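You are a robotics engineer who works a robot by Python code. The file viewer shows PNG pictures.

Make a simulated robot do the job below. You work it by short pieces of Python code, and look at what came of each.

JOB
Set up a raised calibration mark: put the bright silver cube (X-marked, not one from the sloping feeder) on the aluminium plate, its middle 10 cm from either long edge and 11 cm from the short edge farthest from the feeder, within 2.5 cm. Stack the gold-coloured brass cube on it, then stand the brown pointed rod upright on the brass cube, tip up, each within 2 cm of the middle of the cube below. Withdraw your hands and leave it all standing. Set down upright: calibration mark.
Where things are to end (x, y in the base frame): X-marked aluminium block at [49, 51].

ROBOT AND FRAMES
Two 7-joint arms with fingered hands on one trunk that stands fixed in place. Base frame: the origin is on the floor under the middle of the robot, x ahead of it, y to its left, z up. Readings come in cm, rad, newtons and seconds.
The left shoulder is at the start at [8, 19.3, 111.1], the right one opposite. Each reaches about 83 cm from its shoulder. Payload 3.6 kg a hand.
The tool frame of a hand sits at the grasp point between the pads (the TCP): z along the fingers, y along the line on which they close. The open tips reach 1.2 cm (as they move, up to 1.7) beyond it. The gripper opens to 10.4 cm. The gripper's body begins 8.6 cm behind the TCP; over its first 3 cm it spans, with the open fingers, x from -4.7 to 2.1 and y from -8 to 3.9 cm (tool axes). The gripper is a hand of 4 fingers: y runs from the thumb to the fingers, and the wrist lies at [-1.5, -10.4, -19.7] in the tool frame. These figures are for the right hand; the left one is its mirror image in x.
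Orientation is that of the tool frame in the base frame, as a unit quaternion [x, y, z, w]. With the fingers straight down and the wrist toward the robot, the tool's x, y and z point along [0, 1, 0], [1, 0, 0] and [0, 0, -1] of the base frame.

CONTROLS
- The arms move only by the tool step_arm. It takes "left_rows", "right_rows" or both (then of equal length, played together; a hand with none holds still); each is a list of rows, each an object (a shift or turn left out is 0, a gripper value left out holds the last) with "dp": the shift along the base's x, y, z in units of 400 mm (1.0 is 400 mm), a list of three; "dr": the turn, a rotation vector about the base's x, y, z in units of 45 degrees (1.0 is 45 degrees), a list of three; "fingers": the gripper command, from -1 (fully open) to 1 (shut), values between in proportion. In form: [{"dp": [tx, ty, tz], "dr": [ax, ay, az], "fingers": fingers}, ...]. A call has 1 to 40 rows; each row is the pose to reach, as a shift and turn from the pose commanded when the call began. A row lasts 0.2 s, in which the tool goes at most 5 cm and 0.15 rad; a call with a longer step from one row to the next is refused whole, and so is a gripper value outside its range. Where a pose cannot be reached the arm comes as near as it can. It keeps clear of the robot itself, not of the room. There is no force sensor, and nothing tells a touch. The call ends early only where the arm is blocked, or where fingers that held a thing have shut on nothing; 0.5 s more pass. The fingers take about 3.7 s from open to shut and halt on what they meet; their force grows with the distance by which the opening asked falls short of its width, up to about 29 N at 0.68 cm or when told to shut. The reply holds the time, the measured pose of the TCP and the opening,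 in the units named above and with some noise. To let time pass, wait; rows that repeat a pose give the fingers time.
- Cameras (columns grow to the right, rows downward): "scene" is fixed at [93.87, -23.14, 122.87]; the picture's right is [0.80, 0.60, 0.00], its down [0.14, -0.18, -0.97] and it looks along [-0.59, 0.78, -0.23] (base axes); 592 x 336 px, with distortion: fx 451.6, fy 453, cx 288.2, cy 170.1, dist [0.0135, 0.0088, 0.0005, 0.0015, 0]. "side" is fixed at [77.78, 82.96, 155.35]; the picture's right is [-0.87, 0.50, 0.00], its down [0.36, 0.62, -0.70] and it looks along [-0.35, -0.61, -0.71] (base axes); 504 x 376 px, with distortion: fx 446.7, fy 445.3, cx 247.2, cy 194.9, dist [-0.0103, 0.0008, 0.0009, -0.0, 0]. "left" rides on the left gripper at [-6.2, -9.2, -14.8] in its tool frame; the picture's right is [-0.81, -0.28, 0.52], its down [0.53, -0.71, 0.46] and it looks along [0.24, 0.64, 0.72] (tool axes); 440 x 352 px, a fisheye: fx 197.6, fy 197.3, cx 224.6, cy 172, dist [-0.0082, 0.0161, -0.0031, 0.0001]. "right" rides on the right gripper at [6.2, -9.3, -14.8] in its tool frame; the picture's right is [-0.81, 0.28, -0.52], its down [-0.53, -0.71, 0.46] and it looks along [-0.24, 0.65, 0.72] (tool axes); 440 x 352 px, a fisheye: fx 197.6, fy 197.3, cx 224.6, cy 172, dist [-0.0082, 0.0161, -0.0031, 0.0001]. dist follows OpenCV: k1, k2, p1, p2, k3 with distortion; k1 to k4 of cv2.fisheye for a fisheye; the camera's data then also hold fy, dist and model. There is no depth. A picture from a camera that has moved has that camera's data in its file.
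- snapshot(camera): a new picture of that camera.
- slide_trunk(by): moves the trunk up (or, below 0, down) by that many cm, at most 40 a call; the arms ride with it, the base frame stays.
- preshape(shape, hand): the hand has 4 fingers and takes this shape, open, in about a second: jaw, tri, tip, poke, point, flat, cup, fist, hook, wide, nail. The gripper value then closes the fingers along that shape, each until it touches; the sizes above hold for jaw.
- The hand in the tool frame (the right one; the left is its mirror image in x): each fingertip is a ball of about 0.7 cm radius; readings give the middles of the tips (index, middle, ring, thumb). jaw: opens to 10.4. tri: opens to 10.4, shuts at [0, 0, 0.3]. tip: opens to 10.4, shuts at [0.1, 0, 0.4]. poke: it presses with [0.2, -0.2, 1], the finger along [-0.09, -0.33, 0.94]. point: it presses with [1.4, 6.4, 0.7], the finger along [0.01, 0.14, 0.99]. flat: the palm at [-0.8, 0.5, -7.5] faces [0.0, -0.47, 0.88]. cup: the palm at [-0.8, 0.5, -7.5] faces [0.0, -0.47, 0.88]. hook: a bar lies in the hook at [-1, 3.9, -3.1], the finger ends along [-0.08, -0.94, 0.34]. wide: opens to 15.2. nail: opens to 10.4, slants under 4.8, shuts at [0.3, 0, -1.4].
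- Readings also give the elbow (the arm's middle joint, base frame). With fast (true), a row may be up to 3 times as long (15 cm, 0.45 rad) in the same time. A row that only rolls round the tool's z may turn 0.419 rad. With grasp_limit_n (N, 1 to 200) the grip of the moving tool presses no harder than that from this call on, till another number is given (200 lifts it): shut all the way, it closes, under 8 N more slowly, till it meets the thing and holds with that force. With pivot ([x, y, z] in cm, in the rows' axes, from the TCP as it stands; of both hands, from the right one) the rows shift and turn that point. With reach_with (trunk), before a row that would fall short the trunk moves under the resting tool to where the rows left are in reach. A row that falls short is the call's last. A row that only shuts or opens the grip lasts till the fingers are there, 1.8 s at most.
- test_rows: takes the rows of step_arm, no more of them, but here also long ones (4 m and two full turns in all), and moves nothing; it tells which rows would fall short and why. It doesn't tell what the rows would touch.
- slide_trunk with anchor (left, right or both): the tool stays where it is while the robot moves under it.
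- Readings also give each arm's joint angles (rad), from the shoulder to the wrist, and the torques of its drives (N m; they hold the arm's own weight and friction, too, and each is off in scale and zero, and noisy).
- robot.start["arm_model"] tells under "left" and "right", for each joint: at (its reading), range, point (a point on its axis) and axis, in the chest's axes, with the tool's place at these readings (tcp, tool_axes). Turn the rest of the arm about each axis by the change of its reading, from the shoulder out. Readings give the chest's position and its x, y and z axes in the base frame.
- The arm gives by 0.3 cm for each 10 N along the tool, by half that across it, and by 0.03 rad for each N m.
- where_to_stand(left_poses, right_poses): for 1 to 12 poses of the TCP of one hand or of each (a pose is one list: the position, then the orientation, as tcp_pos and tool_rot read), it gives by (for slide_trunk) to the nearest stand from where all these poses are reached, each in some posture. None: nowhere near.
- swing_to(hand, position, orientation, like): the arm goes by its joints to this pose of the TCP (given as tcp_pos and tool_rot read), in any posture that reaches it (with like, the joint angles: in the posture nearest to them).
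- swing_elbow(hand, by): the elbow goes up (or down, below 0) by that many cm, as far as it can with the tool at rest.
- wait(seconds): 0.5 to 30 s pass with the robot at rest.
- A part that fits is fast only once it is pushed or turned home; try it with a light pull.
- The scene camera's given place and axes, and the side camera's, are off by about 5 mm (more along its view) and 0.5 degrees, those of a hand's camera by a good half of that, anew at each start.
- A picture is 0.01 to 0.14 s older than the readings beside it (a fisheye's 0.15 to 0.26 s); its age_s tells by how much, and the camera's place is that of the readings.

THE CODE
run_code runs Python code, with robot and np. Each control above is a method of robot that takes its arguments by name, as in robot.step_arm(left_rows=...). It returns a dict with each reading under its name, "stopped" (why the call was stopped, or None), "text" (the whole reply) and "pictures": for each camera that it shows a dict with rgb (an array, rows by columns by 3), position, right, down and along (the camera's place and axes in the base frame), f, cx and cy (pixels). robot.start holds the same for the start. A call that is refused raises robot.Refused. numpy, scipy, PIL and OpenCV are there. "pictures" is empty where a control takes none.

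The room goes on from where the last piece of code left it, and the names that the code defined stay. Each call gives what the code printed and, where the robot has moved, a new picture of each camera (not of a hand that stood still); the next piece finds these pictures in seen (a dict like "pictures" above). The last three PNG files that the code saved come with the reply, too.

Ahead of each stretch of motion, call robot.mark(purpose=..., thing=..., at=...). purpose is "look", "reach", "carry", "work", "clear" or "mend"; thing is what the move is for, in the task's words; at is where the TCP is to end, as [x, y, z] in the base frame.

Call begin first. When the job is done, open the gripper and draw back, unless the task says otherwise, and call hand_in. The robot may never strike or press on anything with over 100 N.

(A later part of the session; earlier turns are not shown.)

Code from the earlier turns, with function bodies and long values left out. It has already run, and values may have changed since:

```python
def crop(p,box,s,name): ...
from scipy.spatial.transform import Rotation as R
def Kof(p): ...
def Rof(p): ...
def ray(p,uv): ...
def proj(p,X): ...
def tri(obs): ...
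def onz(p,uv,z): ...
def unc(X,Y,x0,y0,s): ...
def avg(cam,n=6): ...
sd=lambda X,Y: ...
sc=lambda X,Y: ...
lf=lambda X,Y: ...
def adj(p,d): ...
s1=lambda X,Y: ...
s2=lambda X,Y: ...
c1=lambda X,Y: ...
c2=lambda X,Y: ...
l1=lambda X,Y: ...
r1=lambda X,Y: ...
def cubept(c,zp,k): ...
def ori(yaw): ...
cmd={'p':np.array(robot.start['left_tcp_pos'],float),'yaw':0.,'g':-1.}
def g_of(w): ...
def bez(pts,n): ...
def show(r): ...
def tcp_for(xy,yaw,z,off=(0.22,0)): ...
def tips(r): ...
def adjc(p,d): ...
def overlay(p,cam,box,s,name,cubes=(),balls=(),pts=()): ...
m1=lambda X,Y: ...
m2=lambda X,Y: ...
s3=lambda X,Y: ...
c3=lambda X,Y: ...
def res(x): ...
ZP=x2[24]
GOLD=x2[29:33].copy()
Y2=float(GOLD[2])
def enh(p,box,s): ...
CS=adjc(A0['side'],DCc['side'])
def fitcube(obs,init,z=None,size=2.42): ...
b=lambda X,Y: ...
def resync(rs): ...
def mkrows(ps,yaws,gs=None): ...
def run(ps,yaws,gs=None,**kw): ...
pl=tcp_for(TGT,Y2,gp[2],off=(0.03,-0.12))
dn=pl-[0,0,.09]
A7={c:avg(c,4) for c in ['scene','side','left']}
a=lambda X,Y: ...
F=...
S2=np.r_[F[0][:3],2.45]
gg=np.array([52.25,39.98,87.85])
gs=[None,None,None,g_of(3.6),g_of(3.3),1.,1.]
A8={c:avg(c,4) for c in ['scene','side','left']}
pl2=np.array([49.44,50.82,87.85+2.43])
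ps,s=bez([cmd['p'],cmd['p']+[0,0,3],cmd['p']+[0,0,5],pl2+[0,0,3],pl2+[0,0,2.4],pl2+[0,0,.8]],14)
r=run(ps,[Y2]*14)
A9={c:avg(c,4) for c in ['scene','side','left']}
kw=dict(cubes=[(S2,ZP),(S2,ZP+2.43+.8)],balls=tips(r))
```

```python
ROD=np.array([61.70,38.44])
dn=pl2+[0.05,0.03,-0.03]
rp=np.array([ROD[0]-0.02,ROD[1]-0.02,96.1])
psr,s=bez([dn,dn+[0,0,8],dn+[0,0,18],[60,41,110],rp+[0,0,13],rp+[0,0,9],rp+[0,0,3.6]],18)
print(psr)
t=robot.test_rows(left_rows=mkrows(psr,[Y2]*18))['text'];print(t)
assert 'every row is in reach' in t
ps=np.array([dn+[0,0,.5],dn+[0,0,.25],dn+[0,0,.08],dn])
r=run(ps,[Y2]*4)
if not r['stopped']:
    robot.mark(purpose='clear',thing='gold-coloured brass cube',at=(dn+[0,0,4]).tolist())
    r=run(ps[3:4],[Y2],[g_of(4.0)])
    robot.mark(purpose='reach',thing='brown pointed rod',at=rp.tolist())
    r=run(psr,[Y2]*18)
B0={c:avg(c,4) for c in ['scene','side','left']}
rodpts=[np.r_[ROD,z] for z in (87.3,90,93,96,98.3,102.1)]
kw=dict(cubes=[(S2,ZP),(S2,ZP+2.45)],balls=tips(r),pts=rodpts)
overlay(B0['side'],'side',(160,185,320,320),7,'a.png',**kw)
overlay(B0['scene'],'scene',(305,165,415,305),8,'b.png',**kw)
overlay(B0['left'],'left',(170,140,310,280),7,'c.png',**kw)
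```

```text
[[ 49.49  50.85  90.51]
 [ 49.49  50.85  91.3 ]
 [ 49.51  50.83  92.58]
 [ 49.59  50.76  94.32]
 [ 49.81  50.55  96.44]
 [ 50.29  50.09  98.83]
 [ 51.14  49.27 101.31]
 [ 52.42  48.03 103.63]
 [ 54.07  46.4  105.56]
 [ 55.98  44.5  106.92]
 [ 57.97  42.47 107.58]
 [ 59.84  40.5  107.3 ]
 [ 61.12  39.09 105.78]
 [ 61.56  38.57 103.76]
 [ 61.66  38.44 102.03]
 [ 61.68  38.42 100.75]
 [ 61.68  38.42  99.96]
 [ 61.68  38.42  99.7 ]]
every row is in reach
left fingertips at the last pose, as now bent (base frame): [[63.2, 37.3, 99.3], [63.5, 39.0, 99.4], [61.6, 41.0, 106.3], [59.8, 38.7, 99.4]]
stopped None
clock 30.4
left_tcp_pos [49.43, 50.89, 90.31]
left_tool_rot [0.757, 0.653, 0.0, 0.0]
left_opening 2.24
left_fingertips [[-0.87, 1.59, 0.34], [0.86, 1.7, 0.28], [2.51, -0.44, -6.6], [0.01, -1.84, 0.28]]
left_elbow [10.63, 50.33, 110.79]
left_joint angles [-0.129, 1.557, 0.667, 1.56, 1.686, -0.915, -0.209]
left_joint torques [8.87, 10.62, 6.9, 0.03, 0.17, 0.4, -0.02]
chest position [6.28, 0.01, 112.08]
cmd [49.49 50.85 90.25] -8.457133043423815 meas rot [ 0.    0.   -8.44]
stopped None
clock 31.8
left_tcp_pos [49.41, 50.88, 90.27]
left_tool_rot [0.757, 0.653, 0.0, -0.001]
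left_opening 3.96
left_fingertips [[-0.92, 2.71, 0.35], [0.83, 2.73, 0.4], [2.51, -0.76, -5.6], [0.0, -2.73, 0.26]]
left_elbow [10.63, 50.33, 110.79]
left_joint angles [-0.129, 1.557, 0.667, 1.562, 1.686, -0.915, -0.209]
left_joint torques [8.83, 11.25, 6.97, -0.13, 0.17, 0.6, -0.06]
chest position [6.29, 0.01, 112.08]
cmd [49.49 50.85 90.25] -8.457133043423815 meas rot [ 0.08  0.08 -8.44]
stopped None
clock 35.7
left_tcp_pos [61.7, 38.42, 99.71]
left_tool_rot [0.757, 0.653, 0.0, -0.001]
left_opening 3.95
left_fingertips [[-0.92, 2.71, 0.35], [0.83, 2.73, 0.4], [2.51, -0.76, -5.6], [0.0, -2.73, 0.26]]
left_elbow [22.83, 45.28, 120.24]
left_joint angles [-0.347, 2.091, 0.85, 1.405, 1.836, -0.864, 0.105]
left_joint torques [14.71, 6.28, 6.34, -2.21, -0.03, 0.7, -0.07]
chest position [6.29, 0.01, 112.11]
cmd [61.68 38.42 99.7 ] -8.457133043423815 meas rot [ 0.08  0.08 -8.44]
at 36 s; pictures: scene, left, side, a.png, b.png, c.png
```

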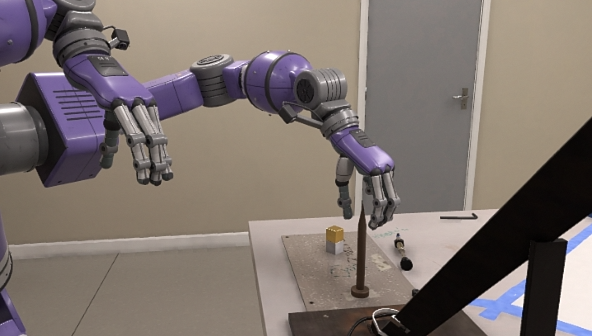

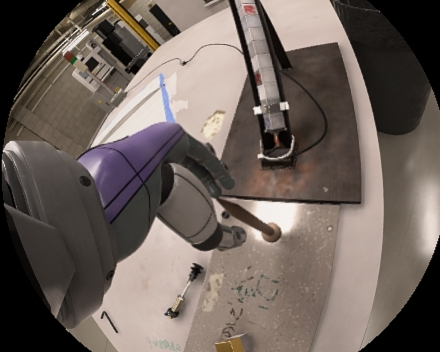

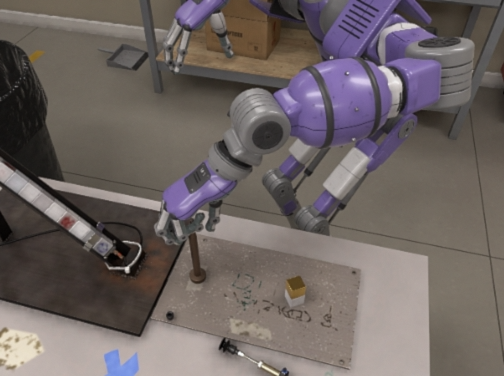

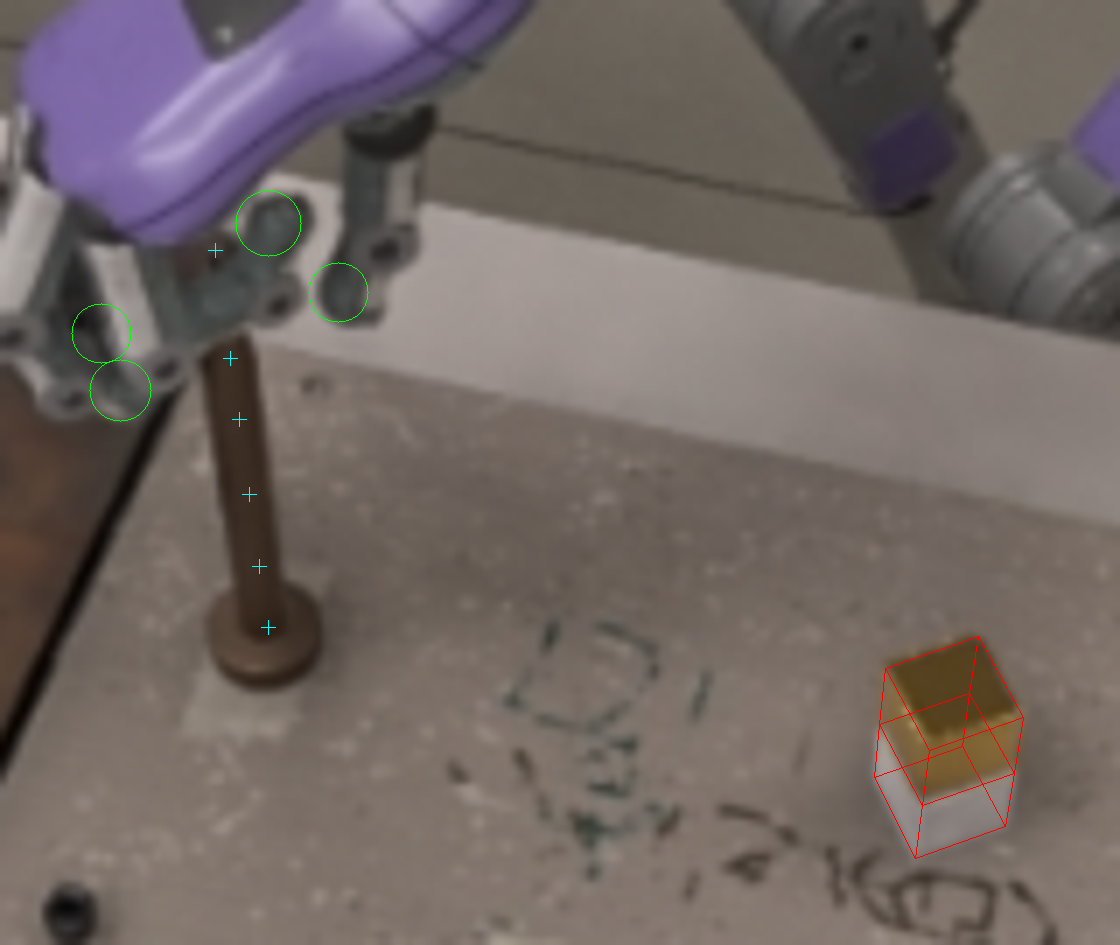

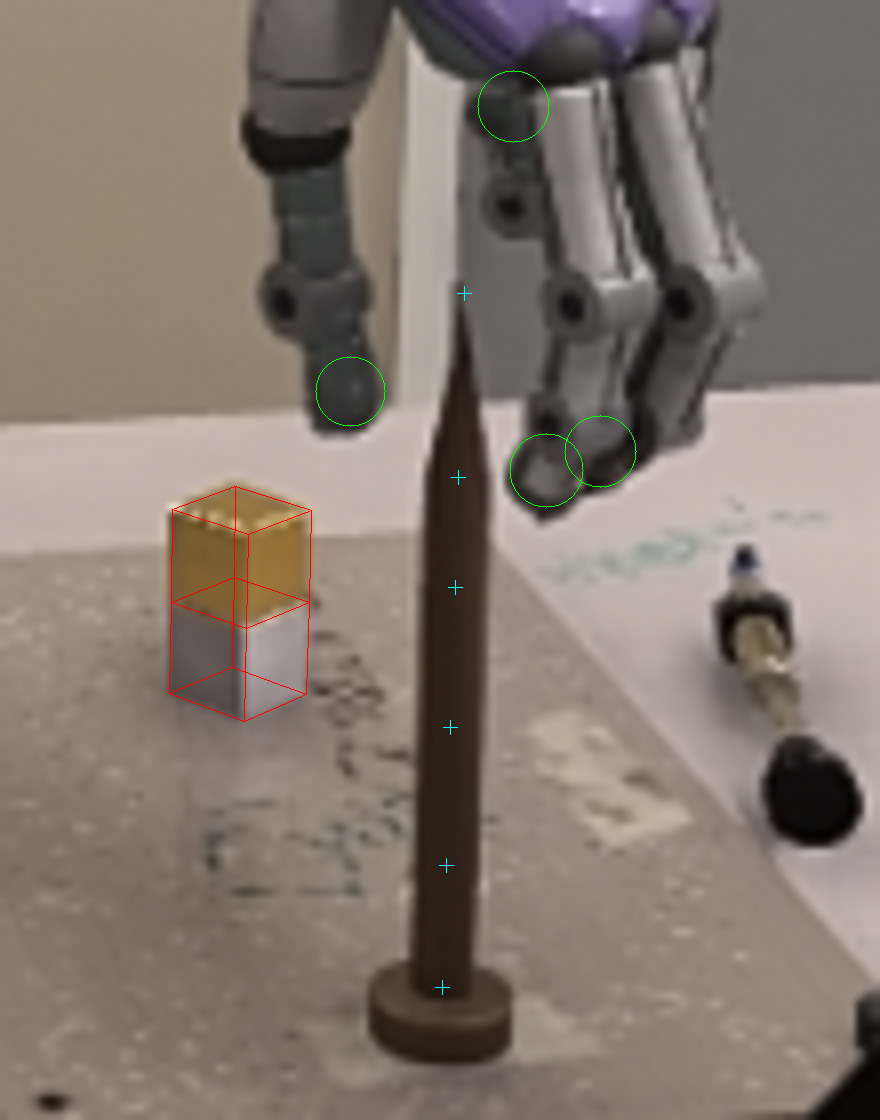

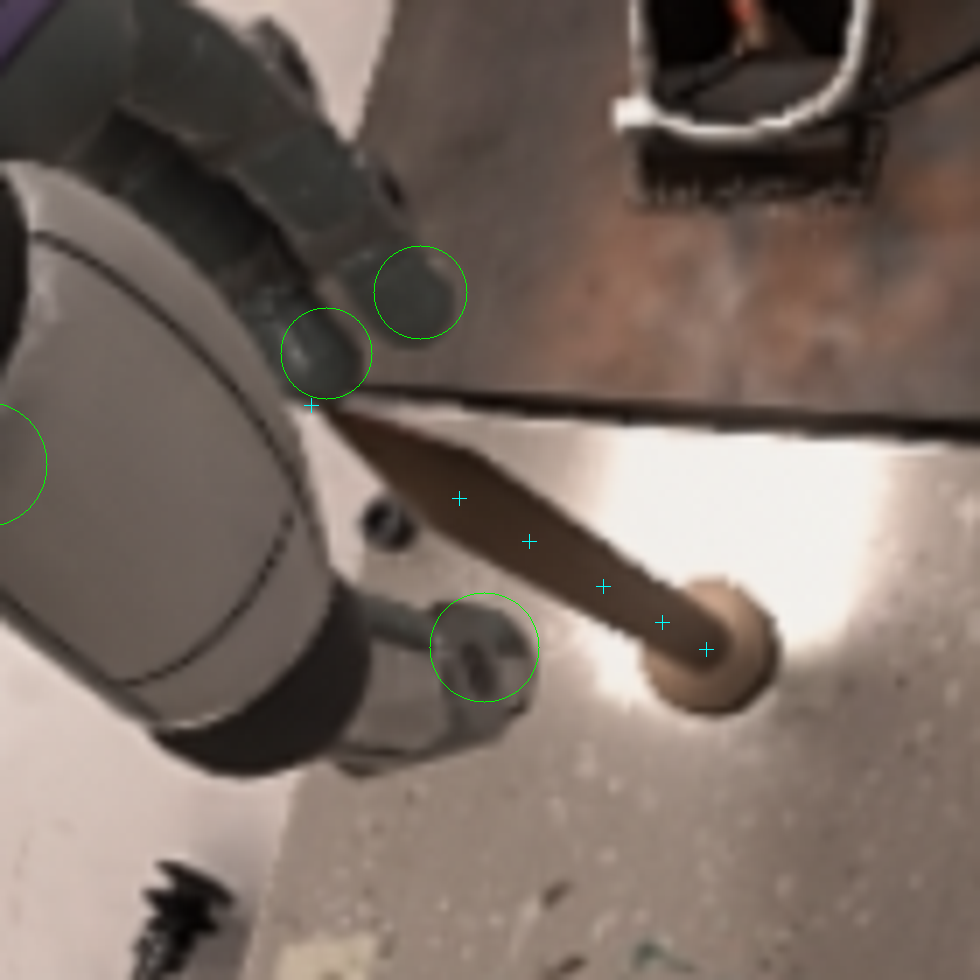

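```python
rp=rp+[0.06,-0.05,0]
robot.mark(purpose='reach',thing='brown pointed rod',at=rp.tolist())
ps,s=bez([cmd['p'],rp+[0,0,2],rp],5)
ps=np.vstack([ps,rp,rp]); gs=[g_of(3.65),g_of(3.3),g_of(2.95),g_of(2.6),g_of(2.2),1.,1.]
r=run(ps,[Y2]*7,gs,grasp_limit_n=9)
rg=r
B1={c:avg(c,4) for c in ['scene','side','left']}
kw=dict(cubes=[(S2,ZP),(S2,ZP+2.45)],balls=tips(r),pts=rodpts)
overlay(B1['side'],'side',(150,195,250,295),9,'a.png',**kw)
overlay(B1['scene'],'scene',(305,165,415,305),8,'b.png',**kw)
overlay(B1['left'],'left',(170,140,310,280),7,'c.png',**kw)
```

```text
stopped None
clock 38.9
left_tcp_pos [61.81, 38.54, 96.11]
left_tool_rot [0.757, 0.653, 0.0, 0.0]
left_opening 0.49
left_fingertips [[-0.93, 1.07, 0.39], [0.89, 0.84, 0.32], [2.51, -0.65, -6.24], [-0.05, -1.03, 0.32]]
left_elbow [23.11, 45.41, 119.16]
left_joint angles [-0.403, 2.082, 0.824, 1.431, 1.806, -0.778, 0.127]
left_joint torques [14.39, 5.91, 6.17, -2.13, -0.04, 0.56, -0.1]
chest position [6.28, 0.01, 112.11]
cmd [61.74 38.37 96.1 ] -8.457133043423815 meas rot [ 0.    0.   -8.44]
at 39 s; pictures: scene, left, side, a.png, b.png, c.png
```

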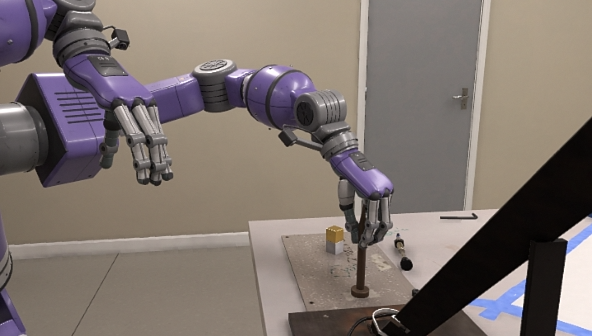

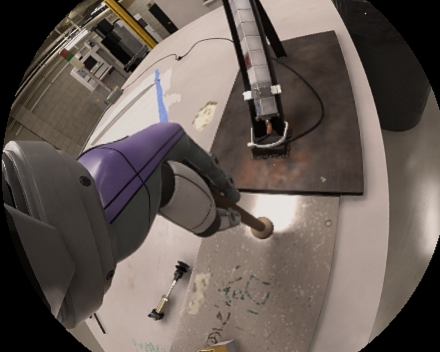

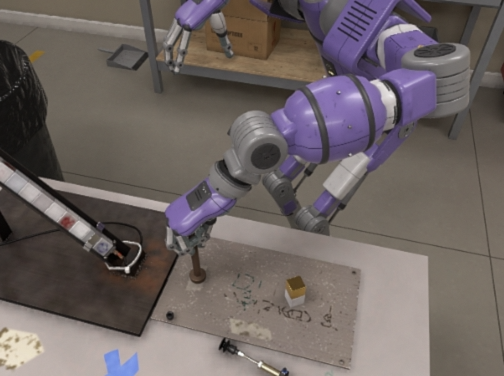

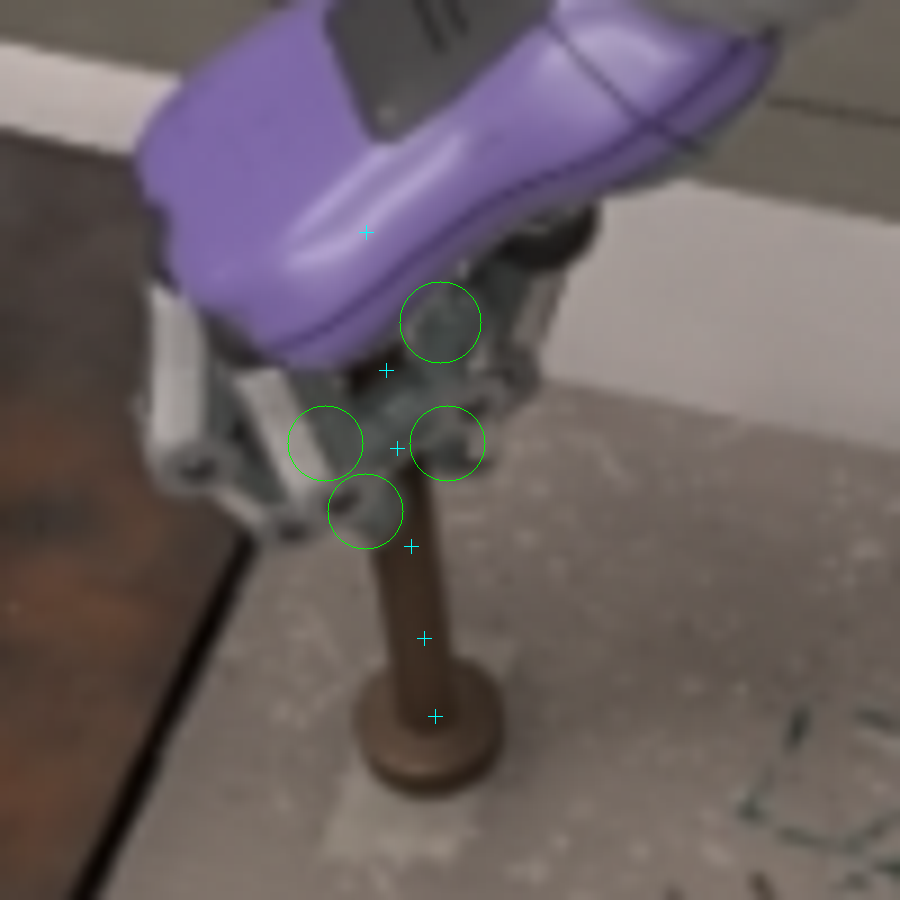

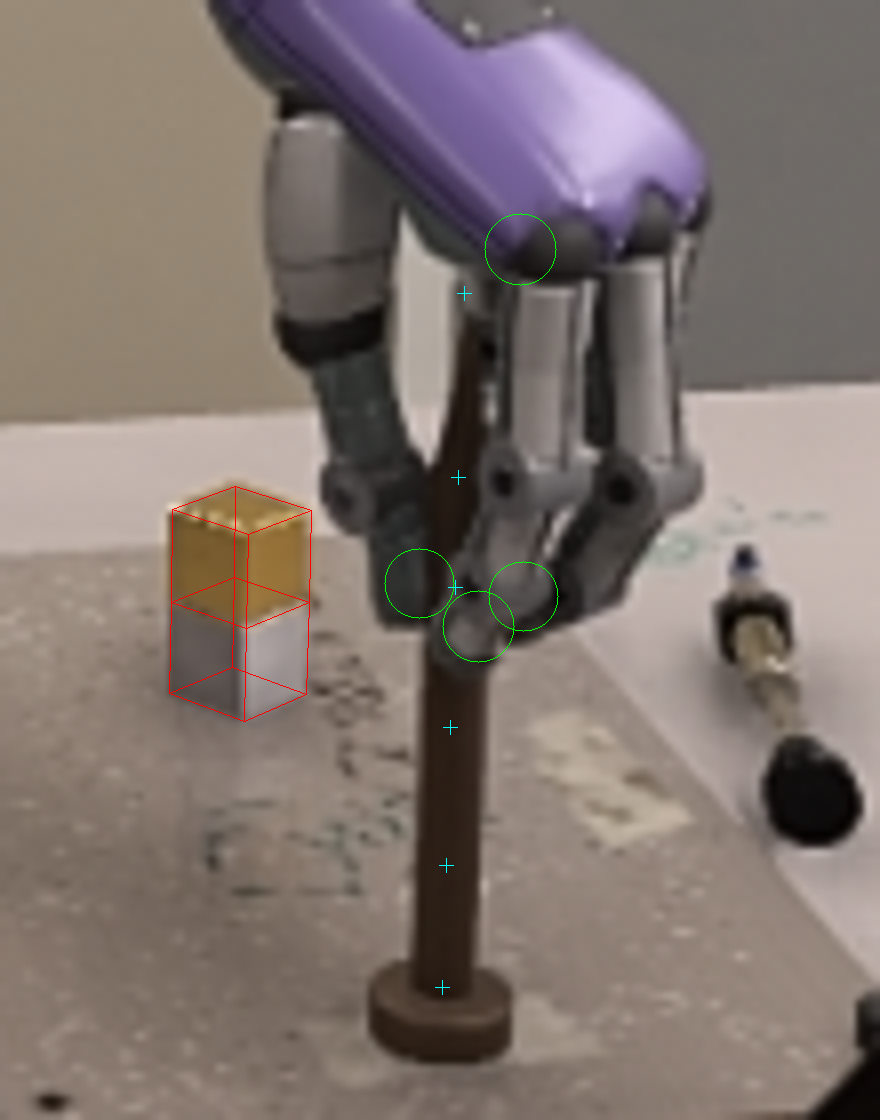

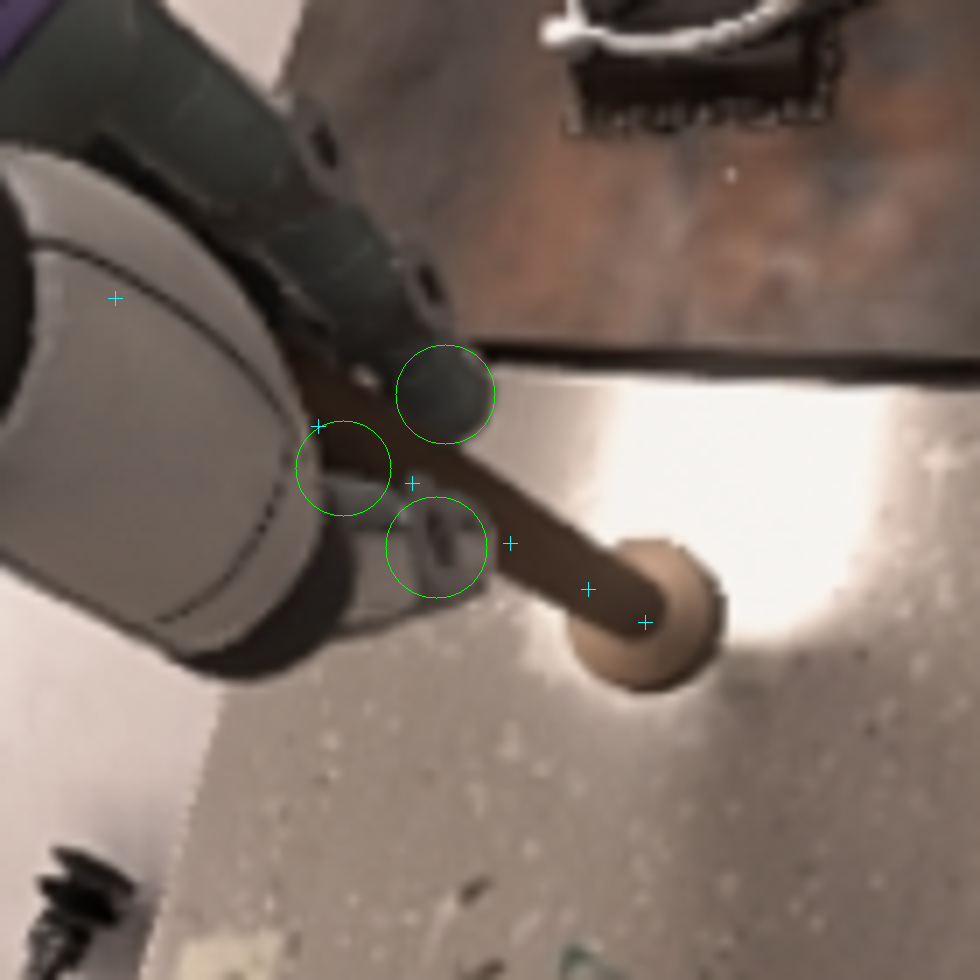

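```python
pl3=np.array([49.25,50.80,96.1+4.9])
robot.mark(purpose='carry',thing='brown pointed rod',at=pl3.tolist())
ps=rp+np.array([[0,0,.2],[0,0,.6],[0,0,1.0],[0,0,1.2]])
r=run(ps,[Y2]*4)
B2={c:avg(c,4) for c in ['scene','side','left']}
kw=dict(cubes=[(S2,ZP),(S2,ZP+2.45)],balls=tips(r),pts=[p+[0,0,1.2] for p in rodpts])
overlay(B2['side'],'side',(150,195,250,295),9,'a.png',**kw)
overlay(B2['scene'],'scene',(305,165,415,305),8,'b.png',**kw)
overlay(B2['left'],'left',(170,140,310,280),7,'c.png',**kw)
```

```text
stopped None
clock 40.0
left_tcp_pos [61.76, 38.31, 97.31]
left_tool_rot [0.757, 0.653, 0.0, -0.001]
left_opening 0.54
left_fingertips [[-0.93, 1.07, 0.39], [0.89, 1.08, 0.4], [2.46, -0.49, -6.55], [-0.05, -1.03, 0.32]]
left_elbow [23.11, 45.34, 119.56]
left_joint angles [-0.384, 2.086, 0.831, 1.422, 1.817, -0.806, 0.119]
left_joint torques [16.2, 6.94, 6.74, -2.66, 0.06, 0.72, -0.08]
chest position [6.3, 0.01, 112.11]
cmd [61.74 38.37 97.3 ] -8.457133043423815 meas rot [ 0.08  0.08 -8.44]
at 40 s; pictures: scene, left, side, a.png, b.png, c.png
```

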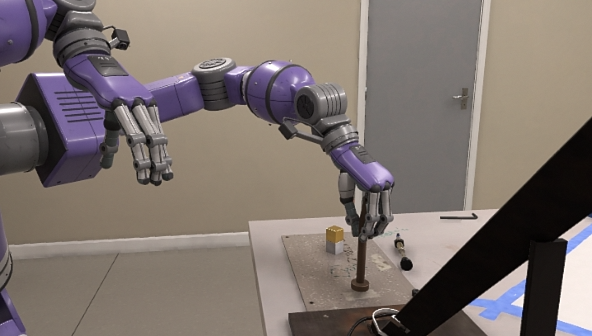

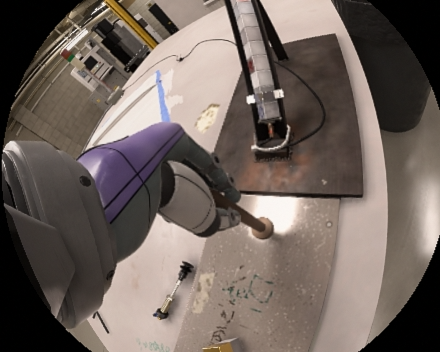

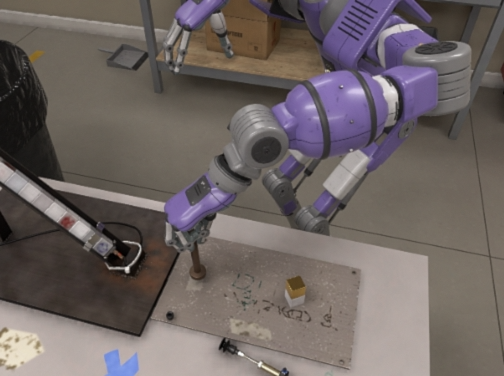

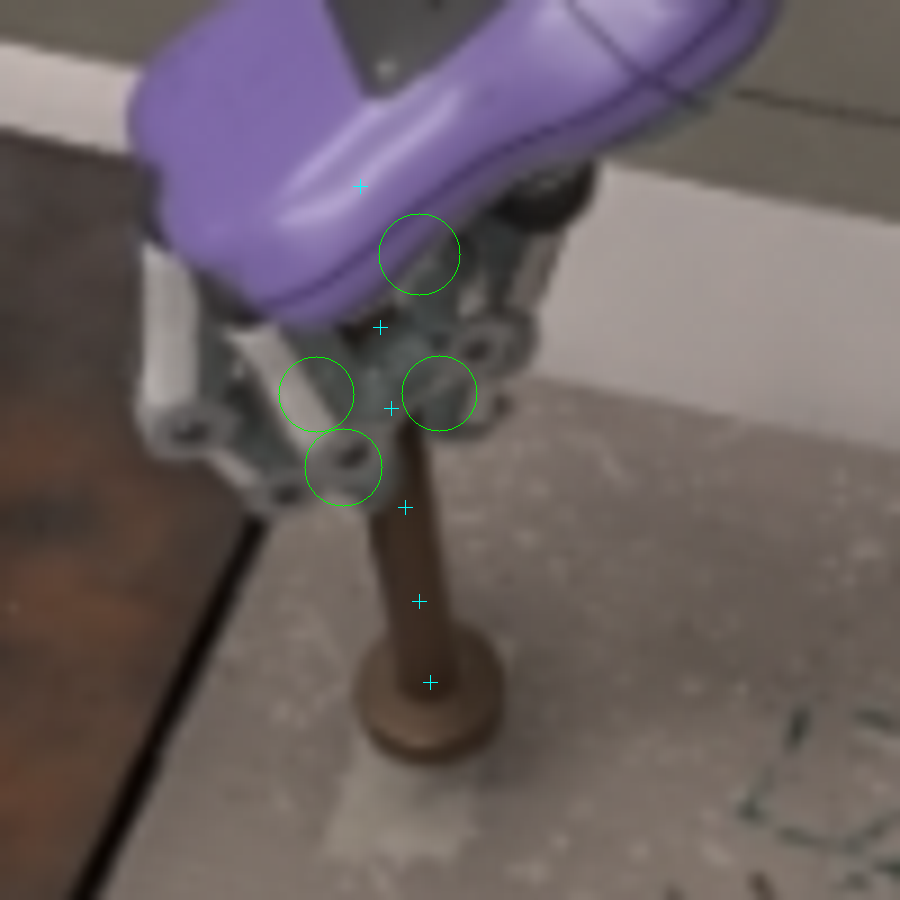

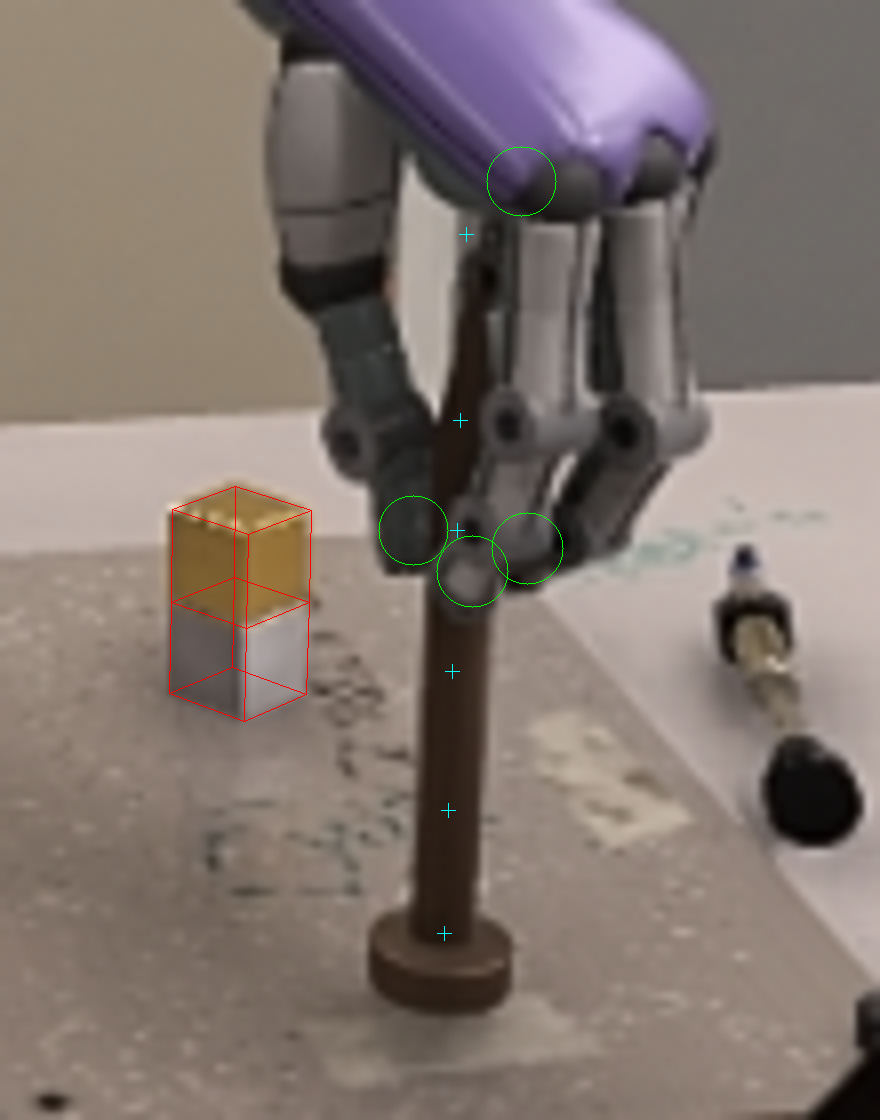

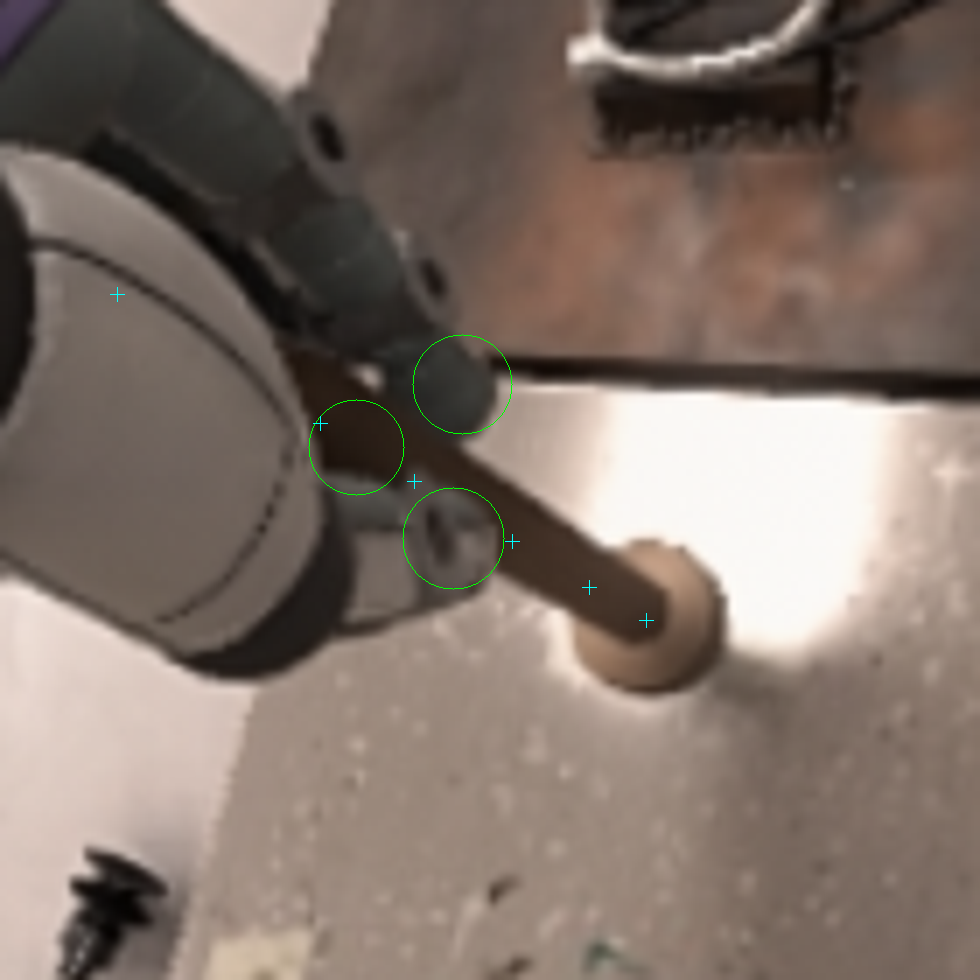

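```python
ps,s=bez([cmd['p'],cmd['p']+[0,0,4],cmd['p']+[-1,1,6.5],pl3+[1,-1,3.5],pl3+[0,0,3],pl3+[0,0,1.0]],20)
print(ps[8:])
r=run(ps,[Y2]*20)
B3={c:avg(c,5) for c in ['scene','side','left']}
rp2=[np.r_[S2[:2],p[2]+5.9] for p in rodpts]
kw=dict(cubes=[(S2,ZP),(S2,ZP+2.45)],balls=tips(r),pts=rp2)
overlay(B3['side'],'side',(250,215,350,315),10,'a.png',**kw)
overlay(B3['scene'],'scene',(285,135,385,260),9,'b.png',**kw)
overlay(B3['left'],'left',(190,160,310,280),8,'c.png',**kw)
```

```text
[[ 57.43  42.66 102.88]
 [ 56.26  43.82 103.23]
 [ 55.08  45.   103.48]
 [ 53.92  46.15 103.64]
 [ 52.82  47.25 103.72]
 [ 51.79  48.27 103.72]
 [ 50.88  49.17 103.63]
 [ 50.12  49.93 103.41]
 [ 49.56  50.49 103.04]
 [ 49.3   50.75 102.52]
 [ 49.25  50.8  102.13]
 [ 49.25  50.8  102.  ]]
stopped None
clock 44.4
left_tcp_pos [49.16, 50.91, 102.03]
left_tool_rot [0.757, 0.653, 0.0, -0.001]
left_opening 0.52
left_fingertips [[-0.93, 1.07, 0.39], [0.95, 0.89, 0.3], [2.5, -0.38, -6.57], [-0.19, -0.96, 0.29]]
left_elbow [11.82, 50.17, 113.44]
left_joint angles [0.01, 1.625, 0.84, 1.508, 1.709, -1.229, -0.175]
left_joint torques [9.33, 12.4, 6.93, -0.43, 0.22, 0.87, -0.13]
chest position [6.3, 0.02, 112.11]
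cmd [ 49.25  50.8  102.  ] -8.457133043423815 meas rot [ 0.08  0.08 -8.44]
at 44 s; pictures: scene, left, side, a.png, b.png, c.png
```

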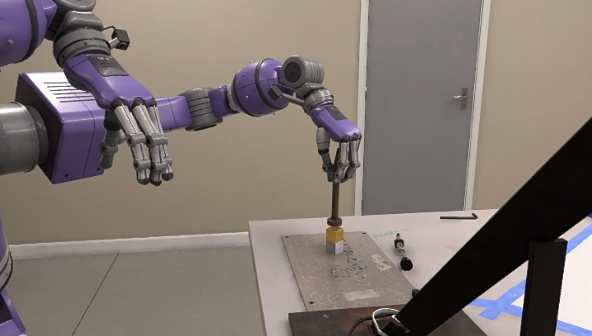

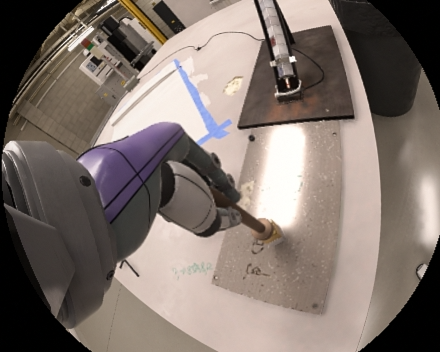

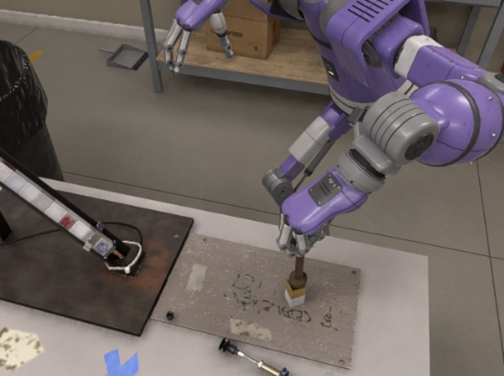

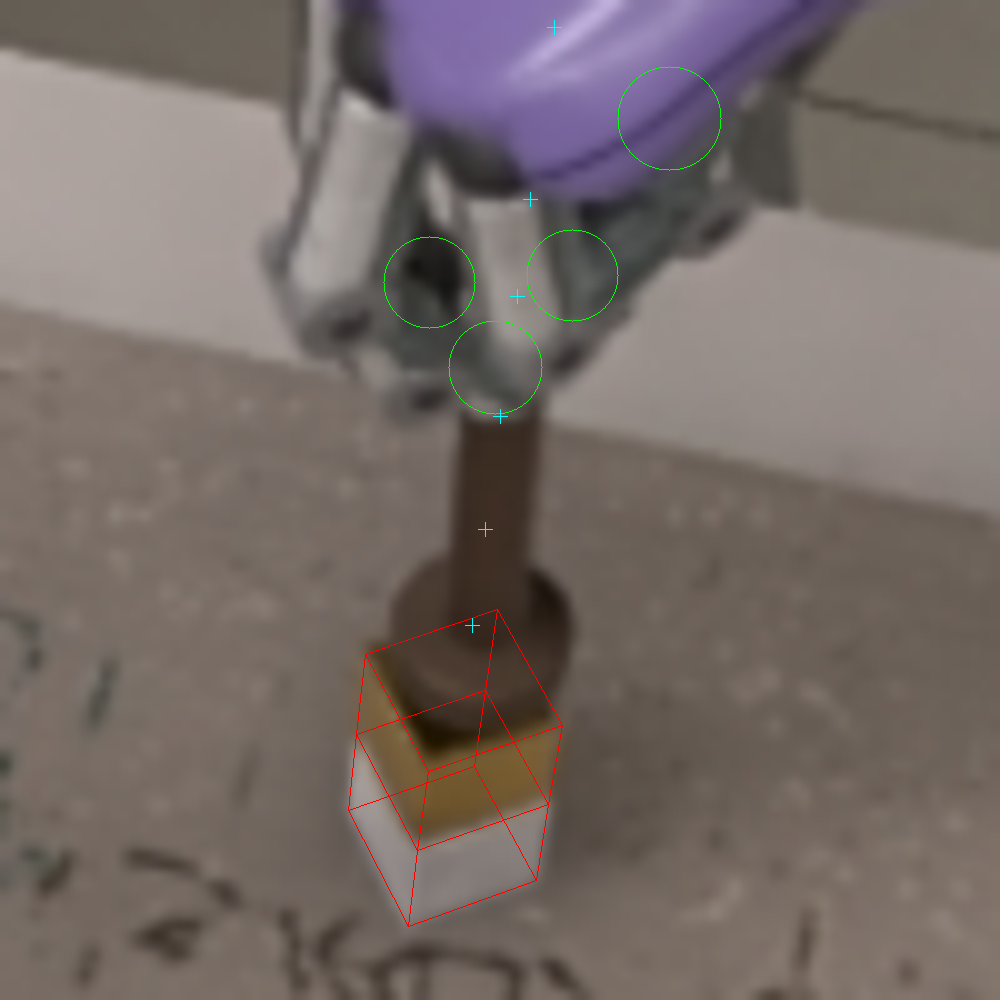

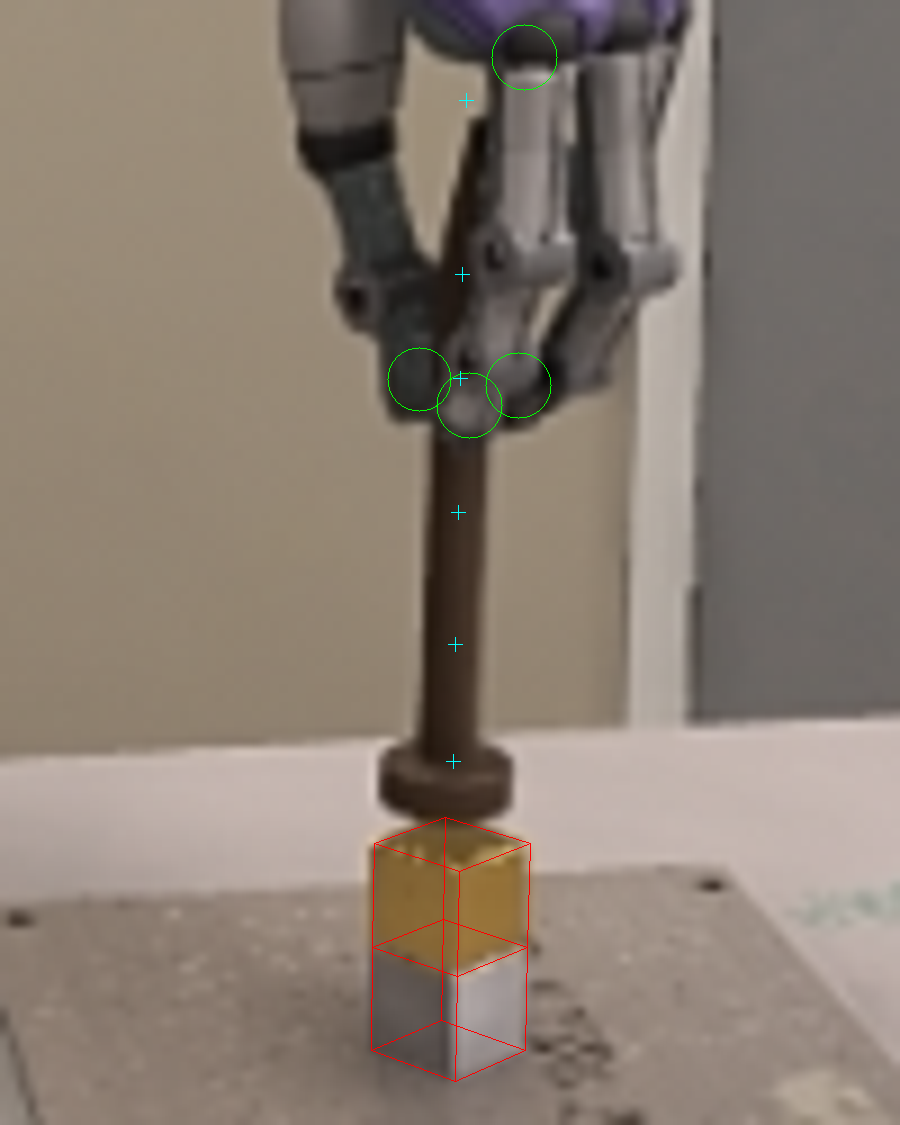

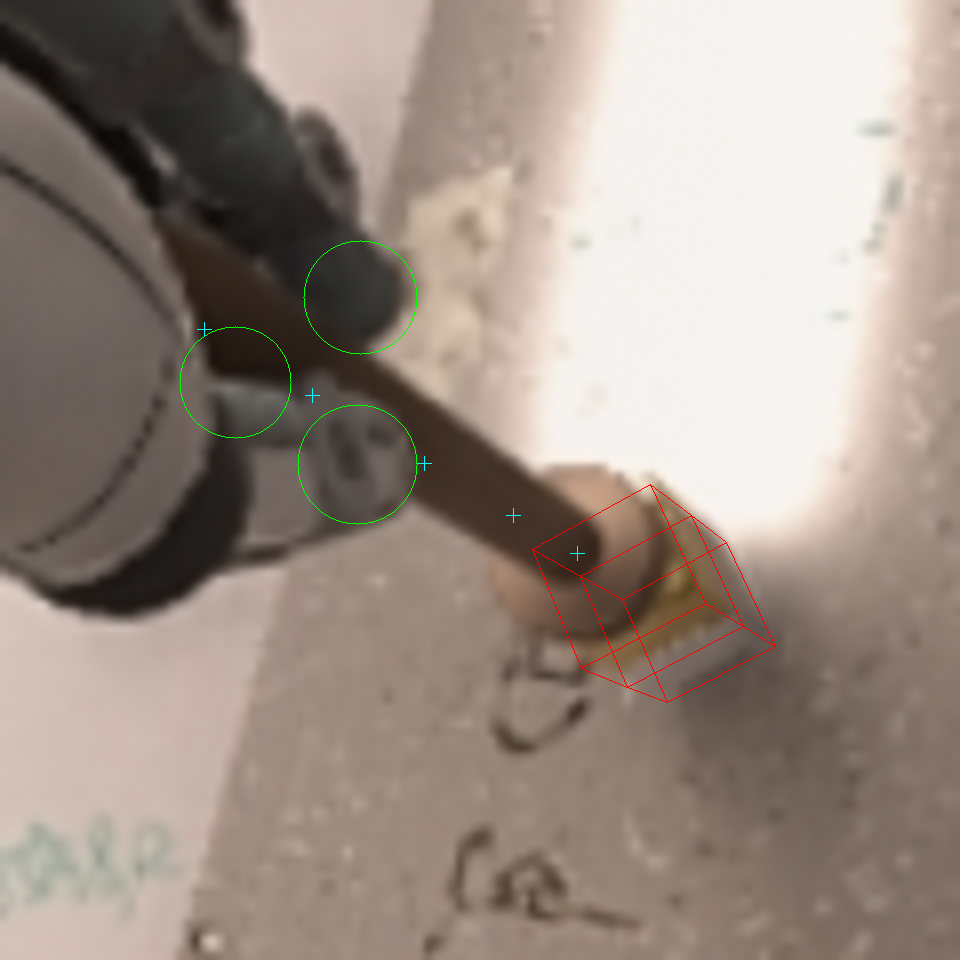

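```python
fin=np.array([49.23,50.76,100.96])
ax=ori(Y2).apply([1,0,0])
u=np.array([.15,.4,.65,.82,.93,1.]); v=np.array([.3,.7,1,1,1,1.])
ps=np.array([np.r_[cmd['p'][:2]+(fin-cmd['p'])[:2]*b,cmd['p'][2]+(fin-cmd['p'])[2]*a] for a,b in zip(u,v)])
Rs=[R.from_rotvec(-np.radians(1.5)*b*ax)*ori(Y2) for b in v]
robot.mark(purpose='carry',thing='brown pointed rod',at=fin.tolist())
r=run(ps,Rs)
B4={c:avg(c,5) for c in ['scene','side','left']}
rp2=[np.r_[S2[:2],p[2]+4.9] for p in rodpts]
kw=dict(cubes=[(S2,ZP)],balls=tips(r),pts=rp2)
overlay(B4['side'],'side',(250,215,350,315),10,'a.png',**kw)
overlay(B4['scene'],'scene',(285,135,385,260),9,'b.png',**kw)
overlay(B4['left'],'left',(190,160,310,280),8,'c.png',**kw)
```

```text
stopped None
clock 45.9
left_tcp_pos [49.13, 50.76, 101.23]
left_tool_rot [0.758, 0.652, 0.009, 0.01]
left_opening 0.51
left_fingertips [[-0.93, 1.07, 0.39], [0.84, 0.9, 0.48], [2.5, -0.38, -6.57], [-0.03, -1.05, 0.31]]
left_elbow [11.02, 50.46, 112.43]
left_joint angles [0.012, 1.585, 0.836, 1.543, 1.686, -1.197, -0.171]
left_joint torques [7.32, 11.5, 5.41, 0.11, 0.03, 0.36, -0.05]
chest position [6.26, -0.0, 112.12]
cmd [ 49.23  50.76 100.96] -8.456649651211022 meas rot [-0.08 -1.54 -8.6 ]
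at 46 s; pictures: scene, left, side, a.png, b.png, c.png
```

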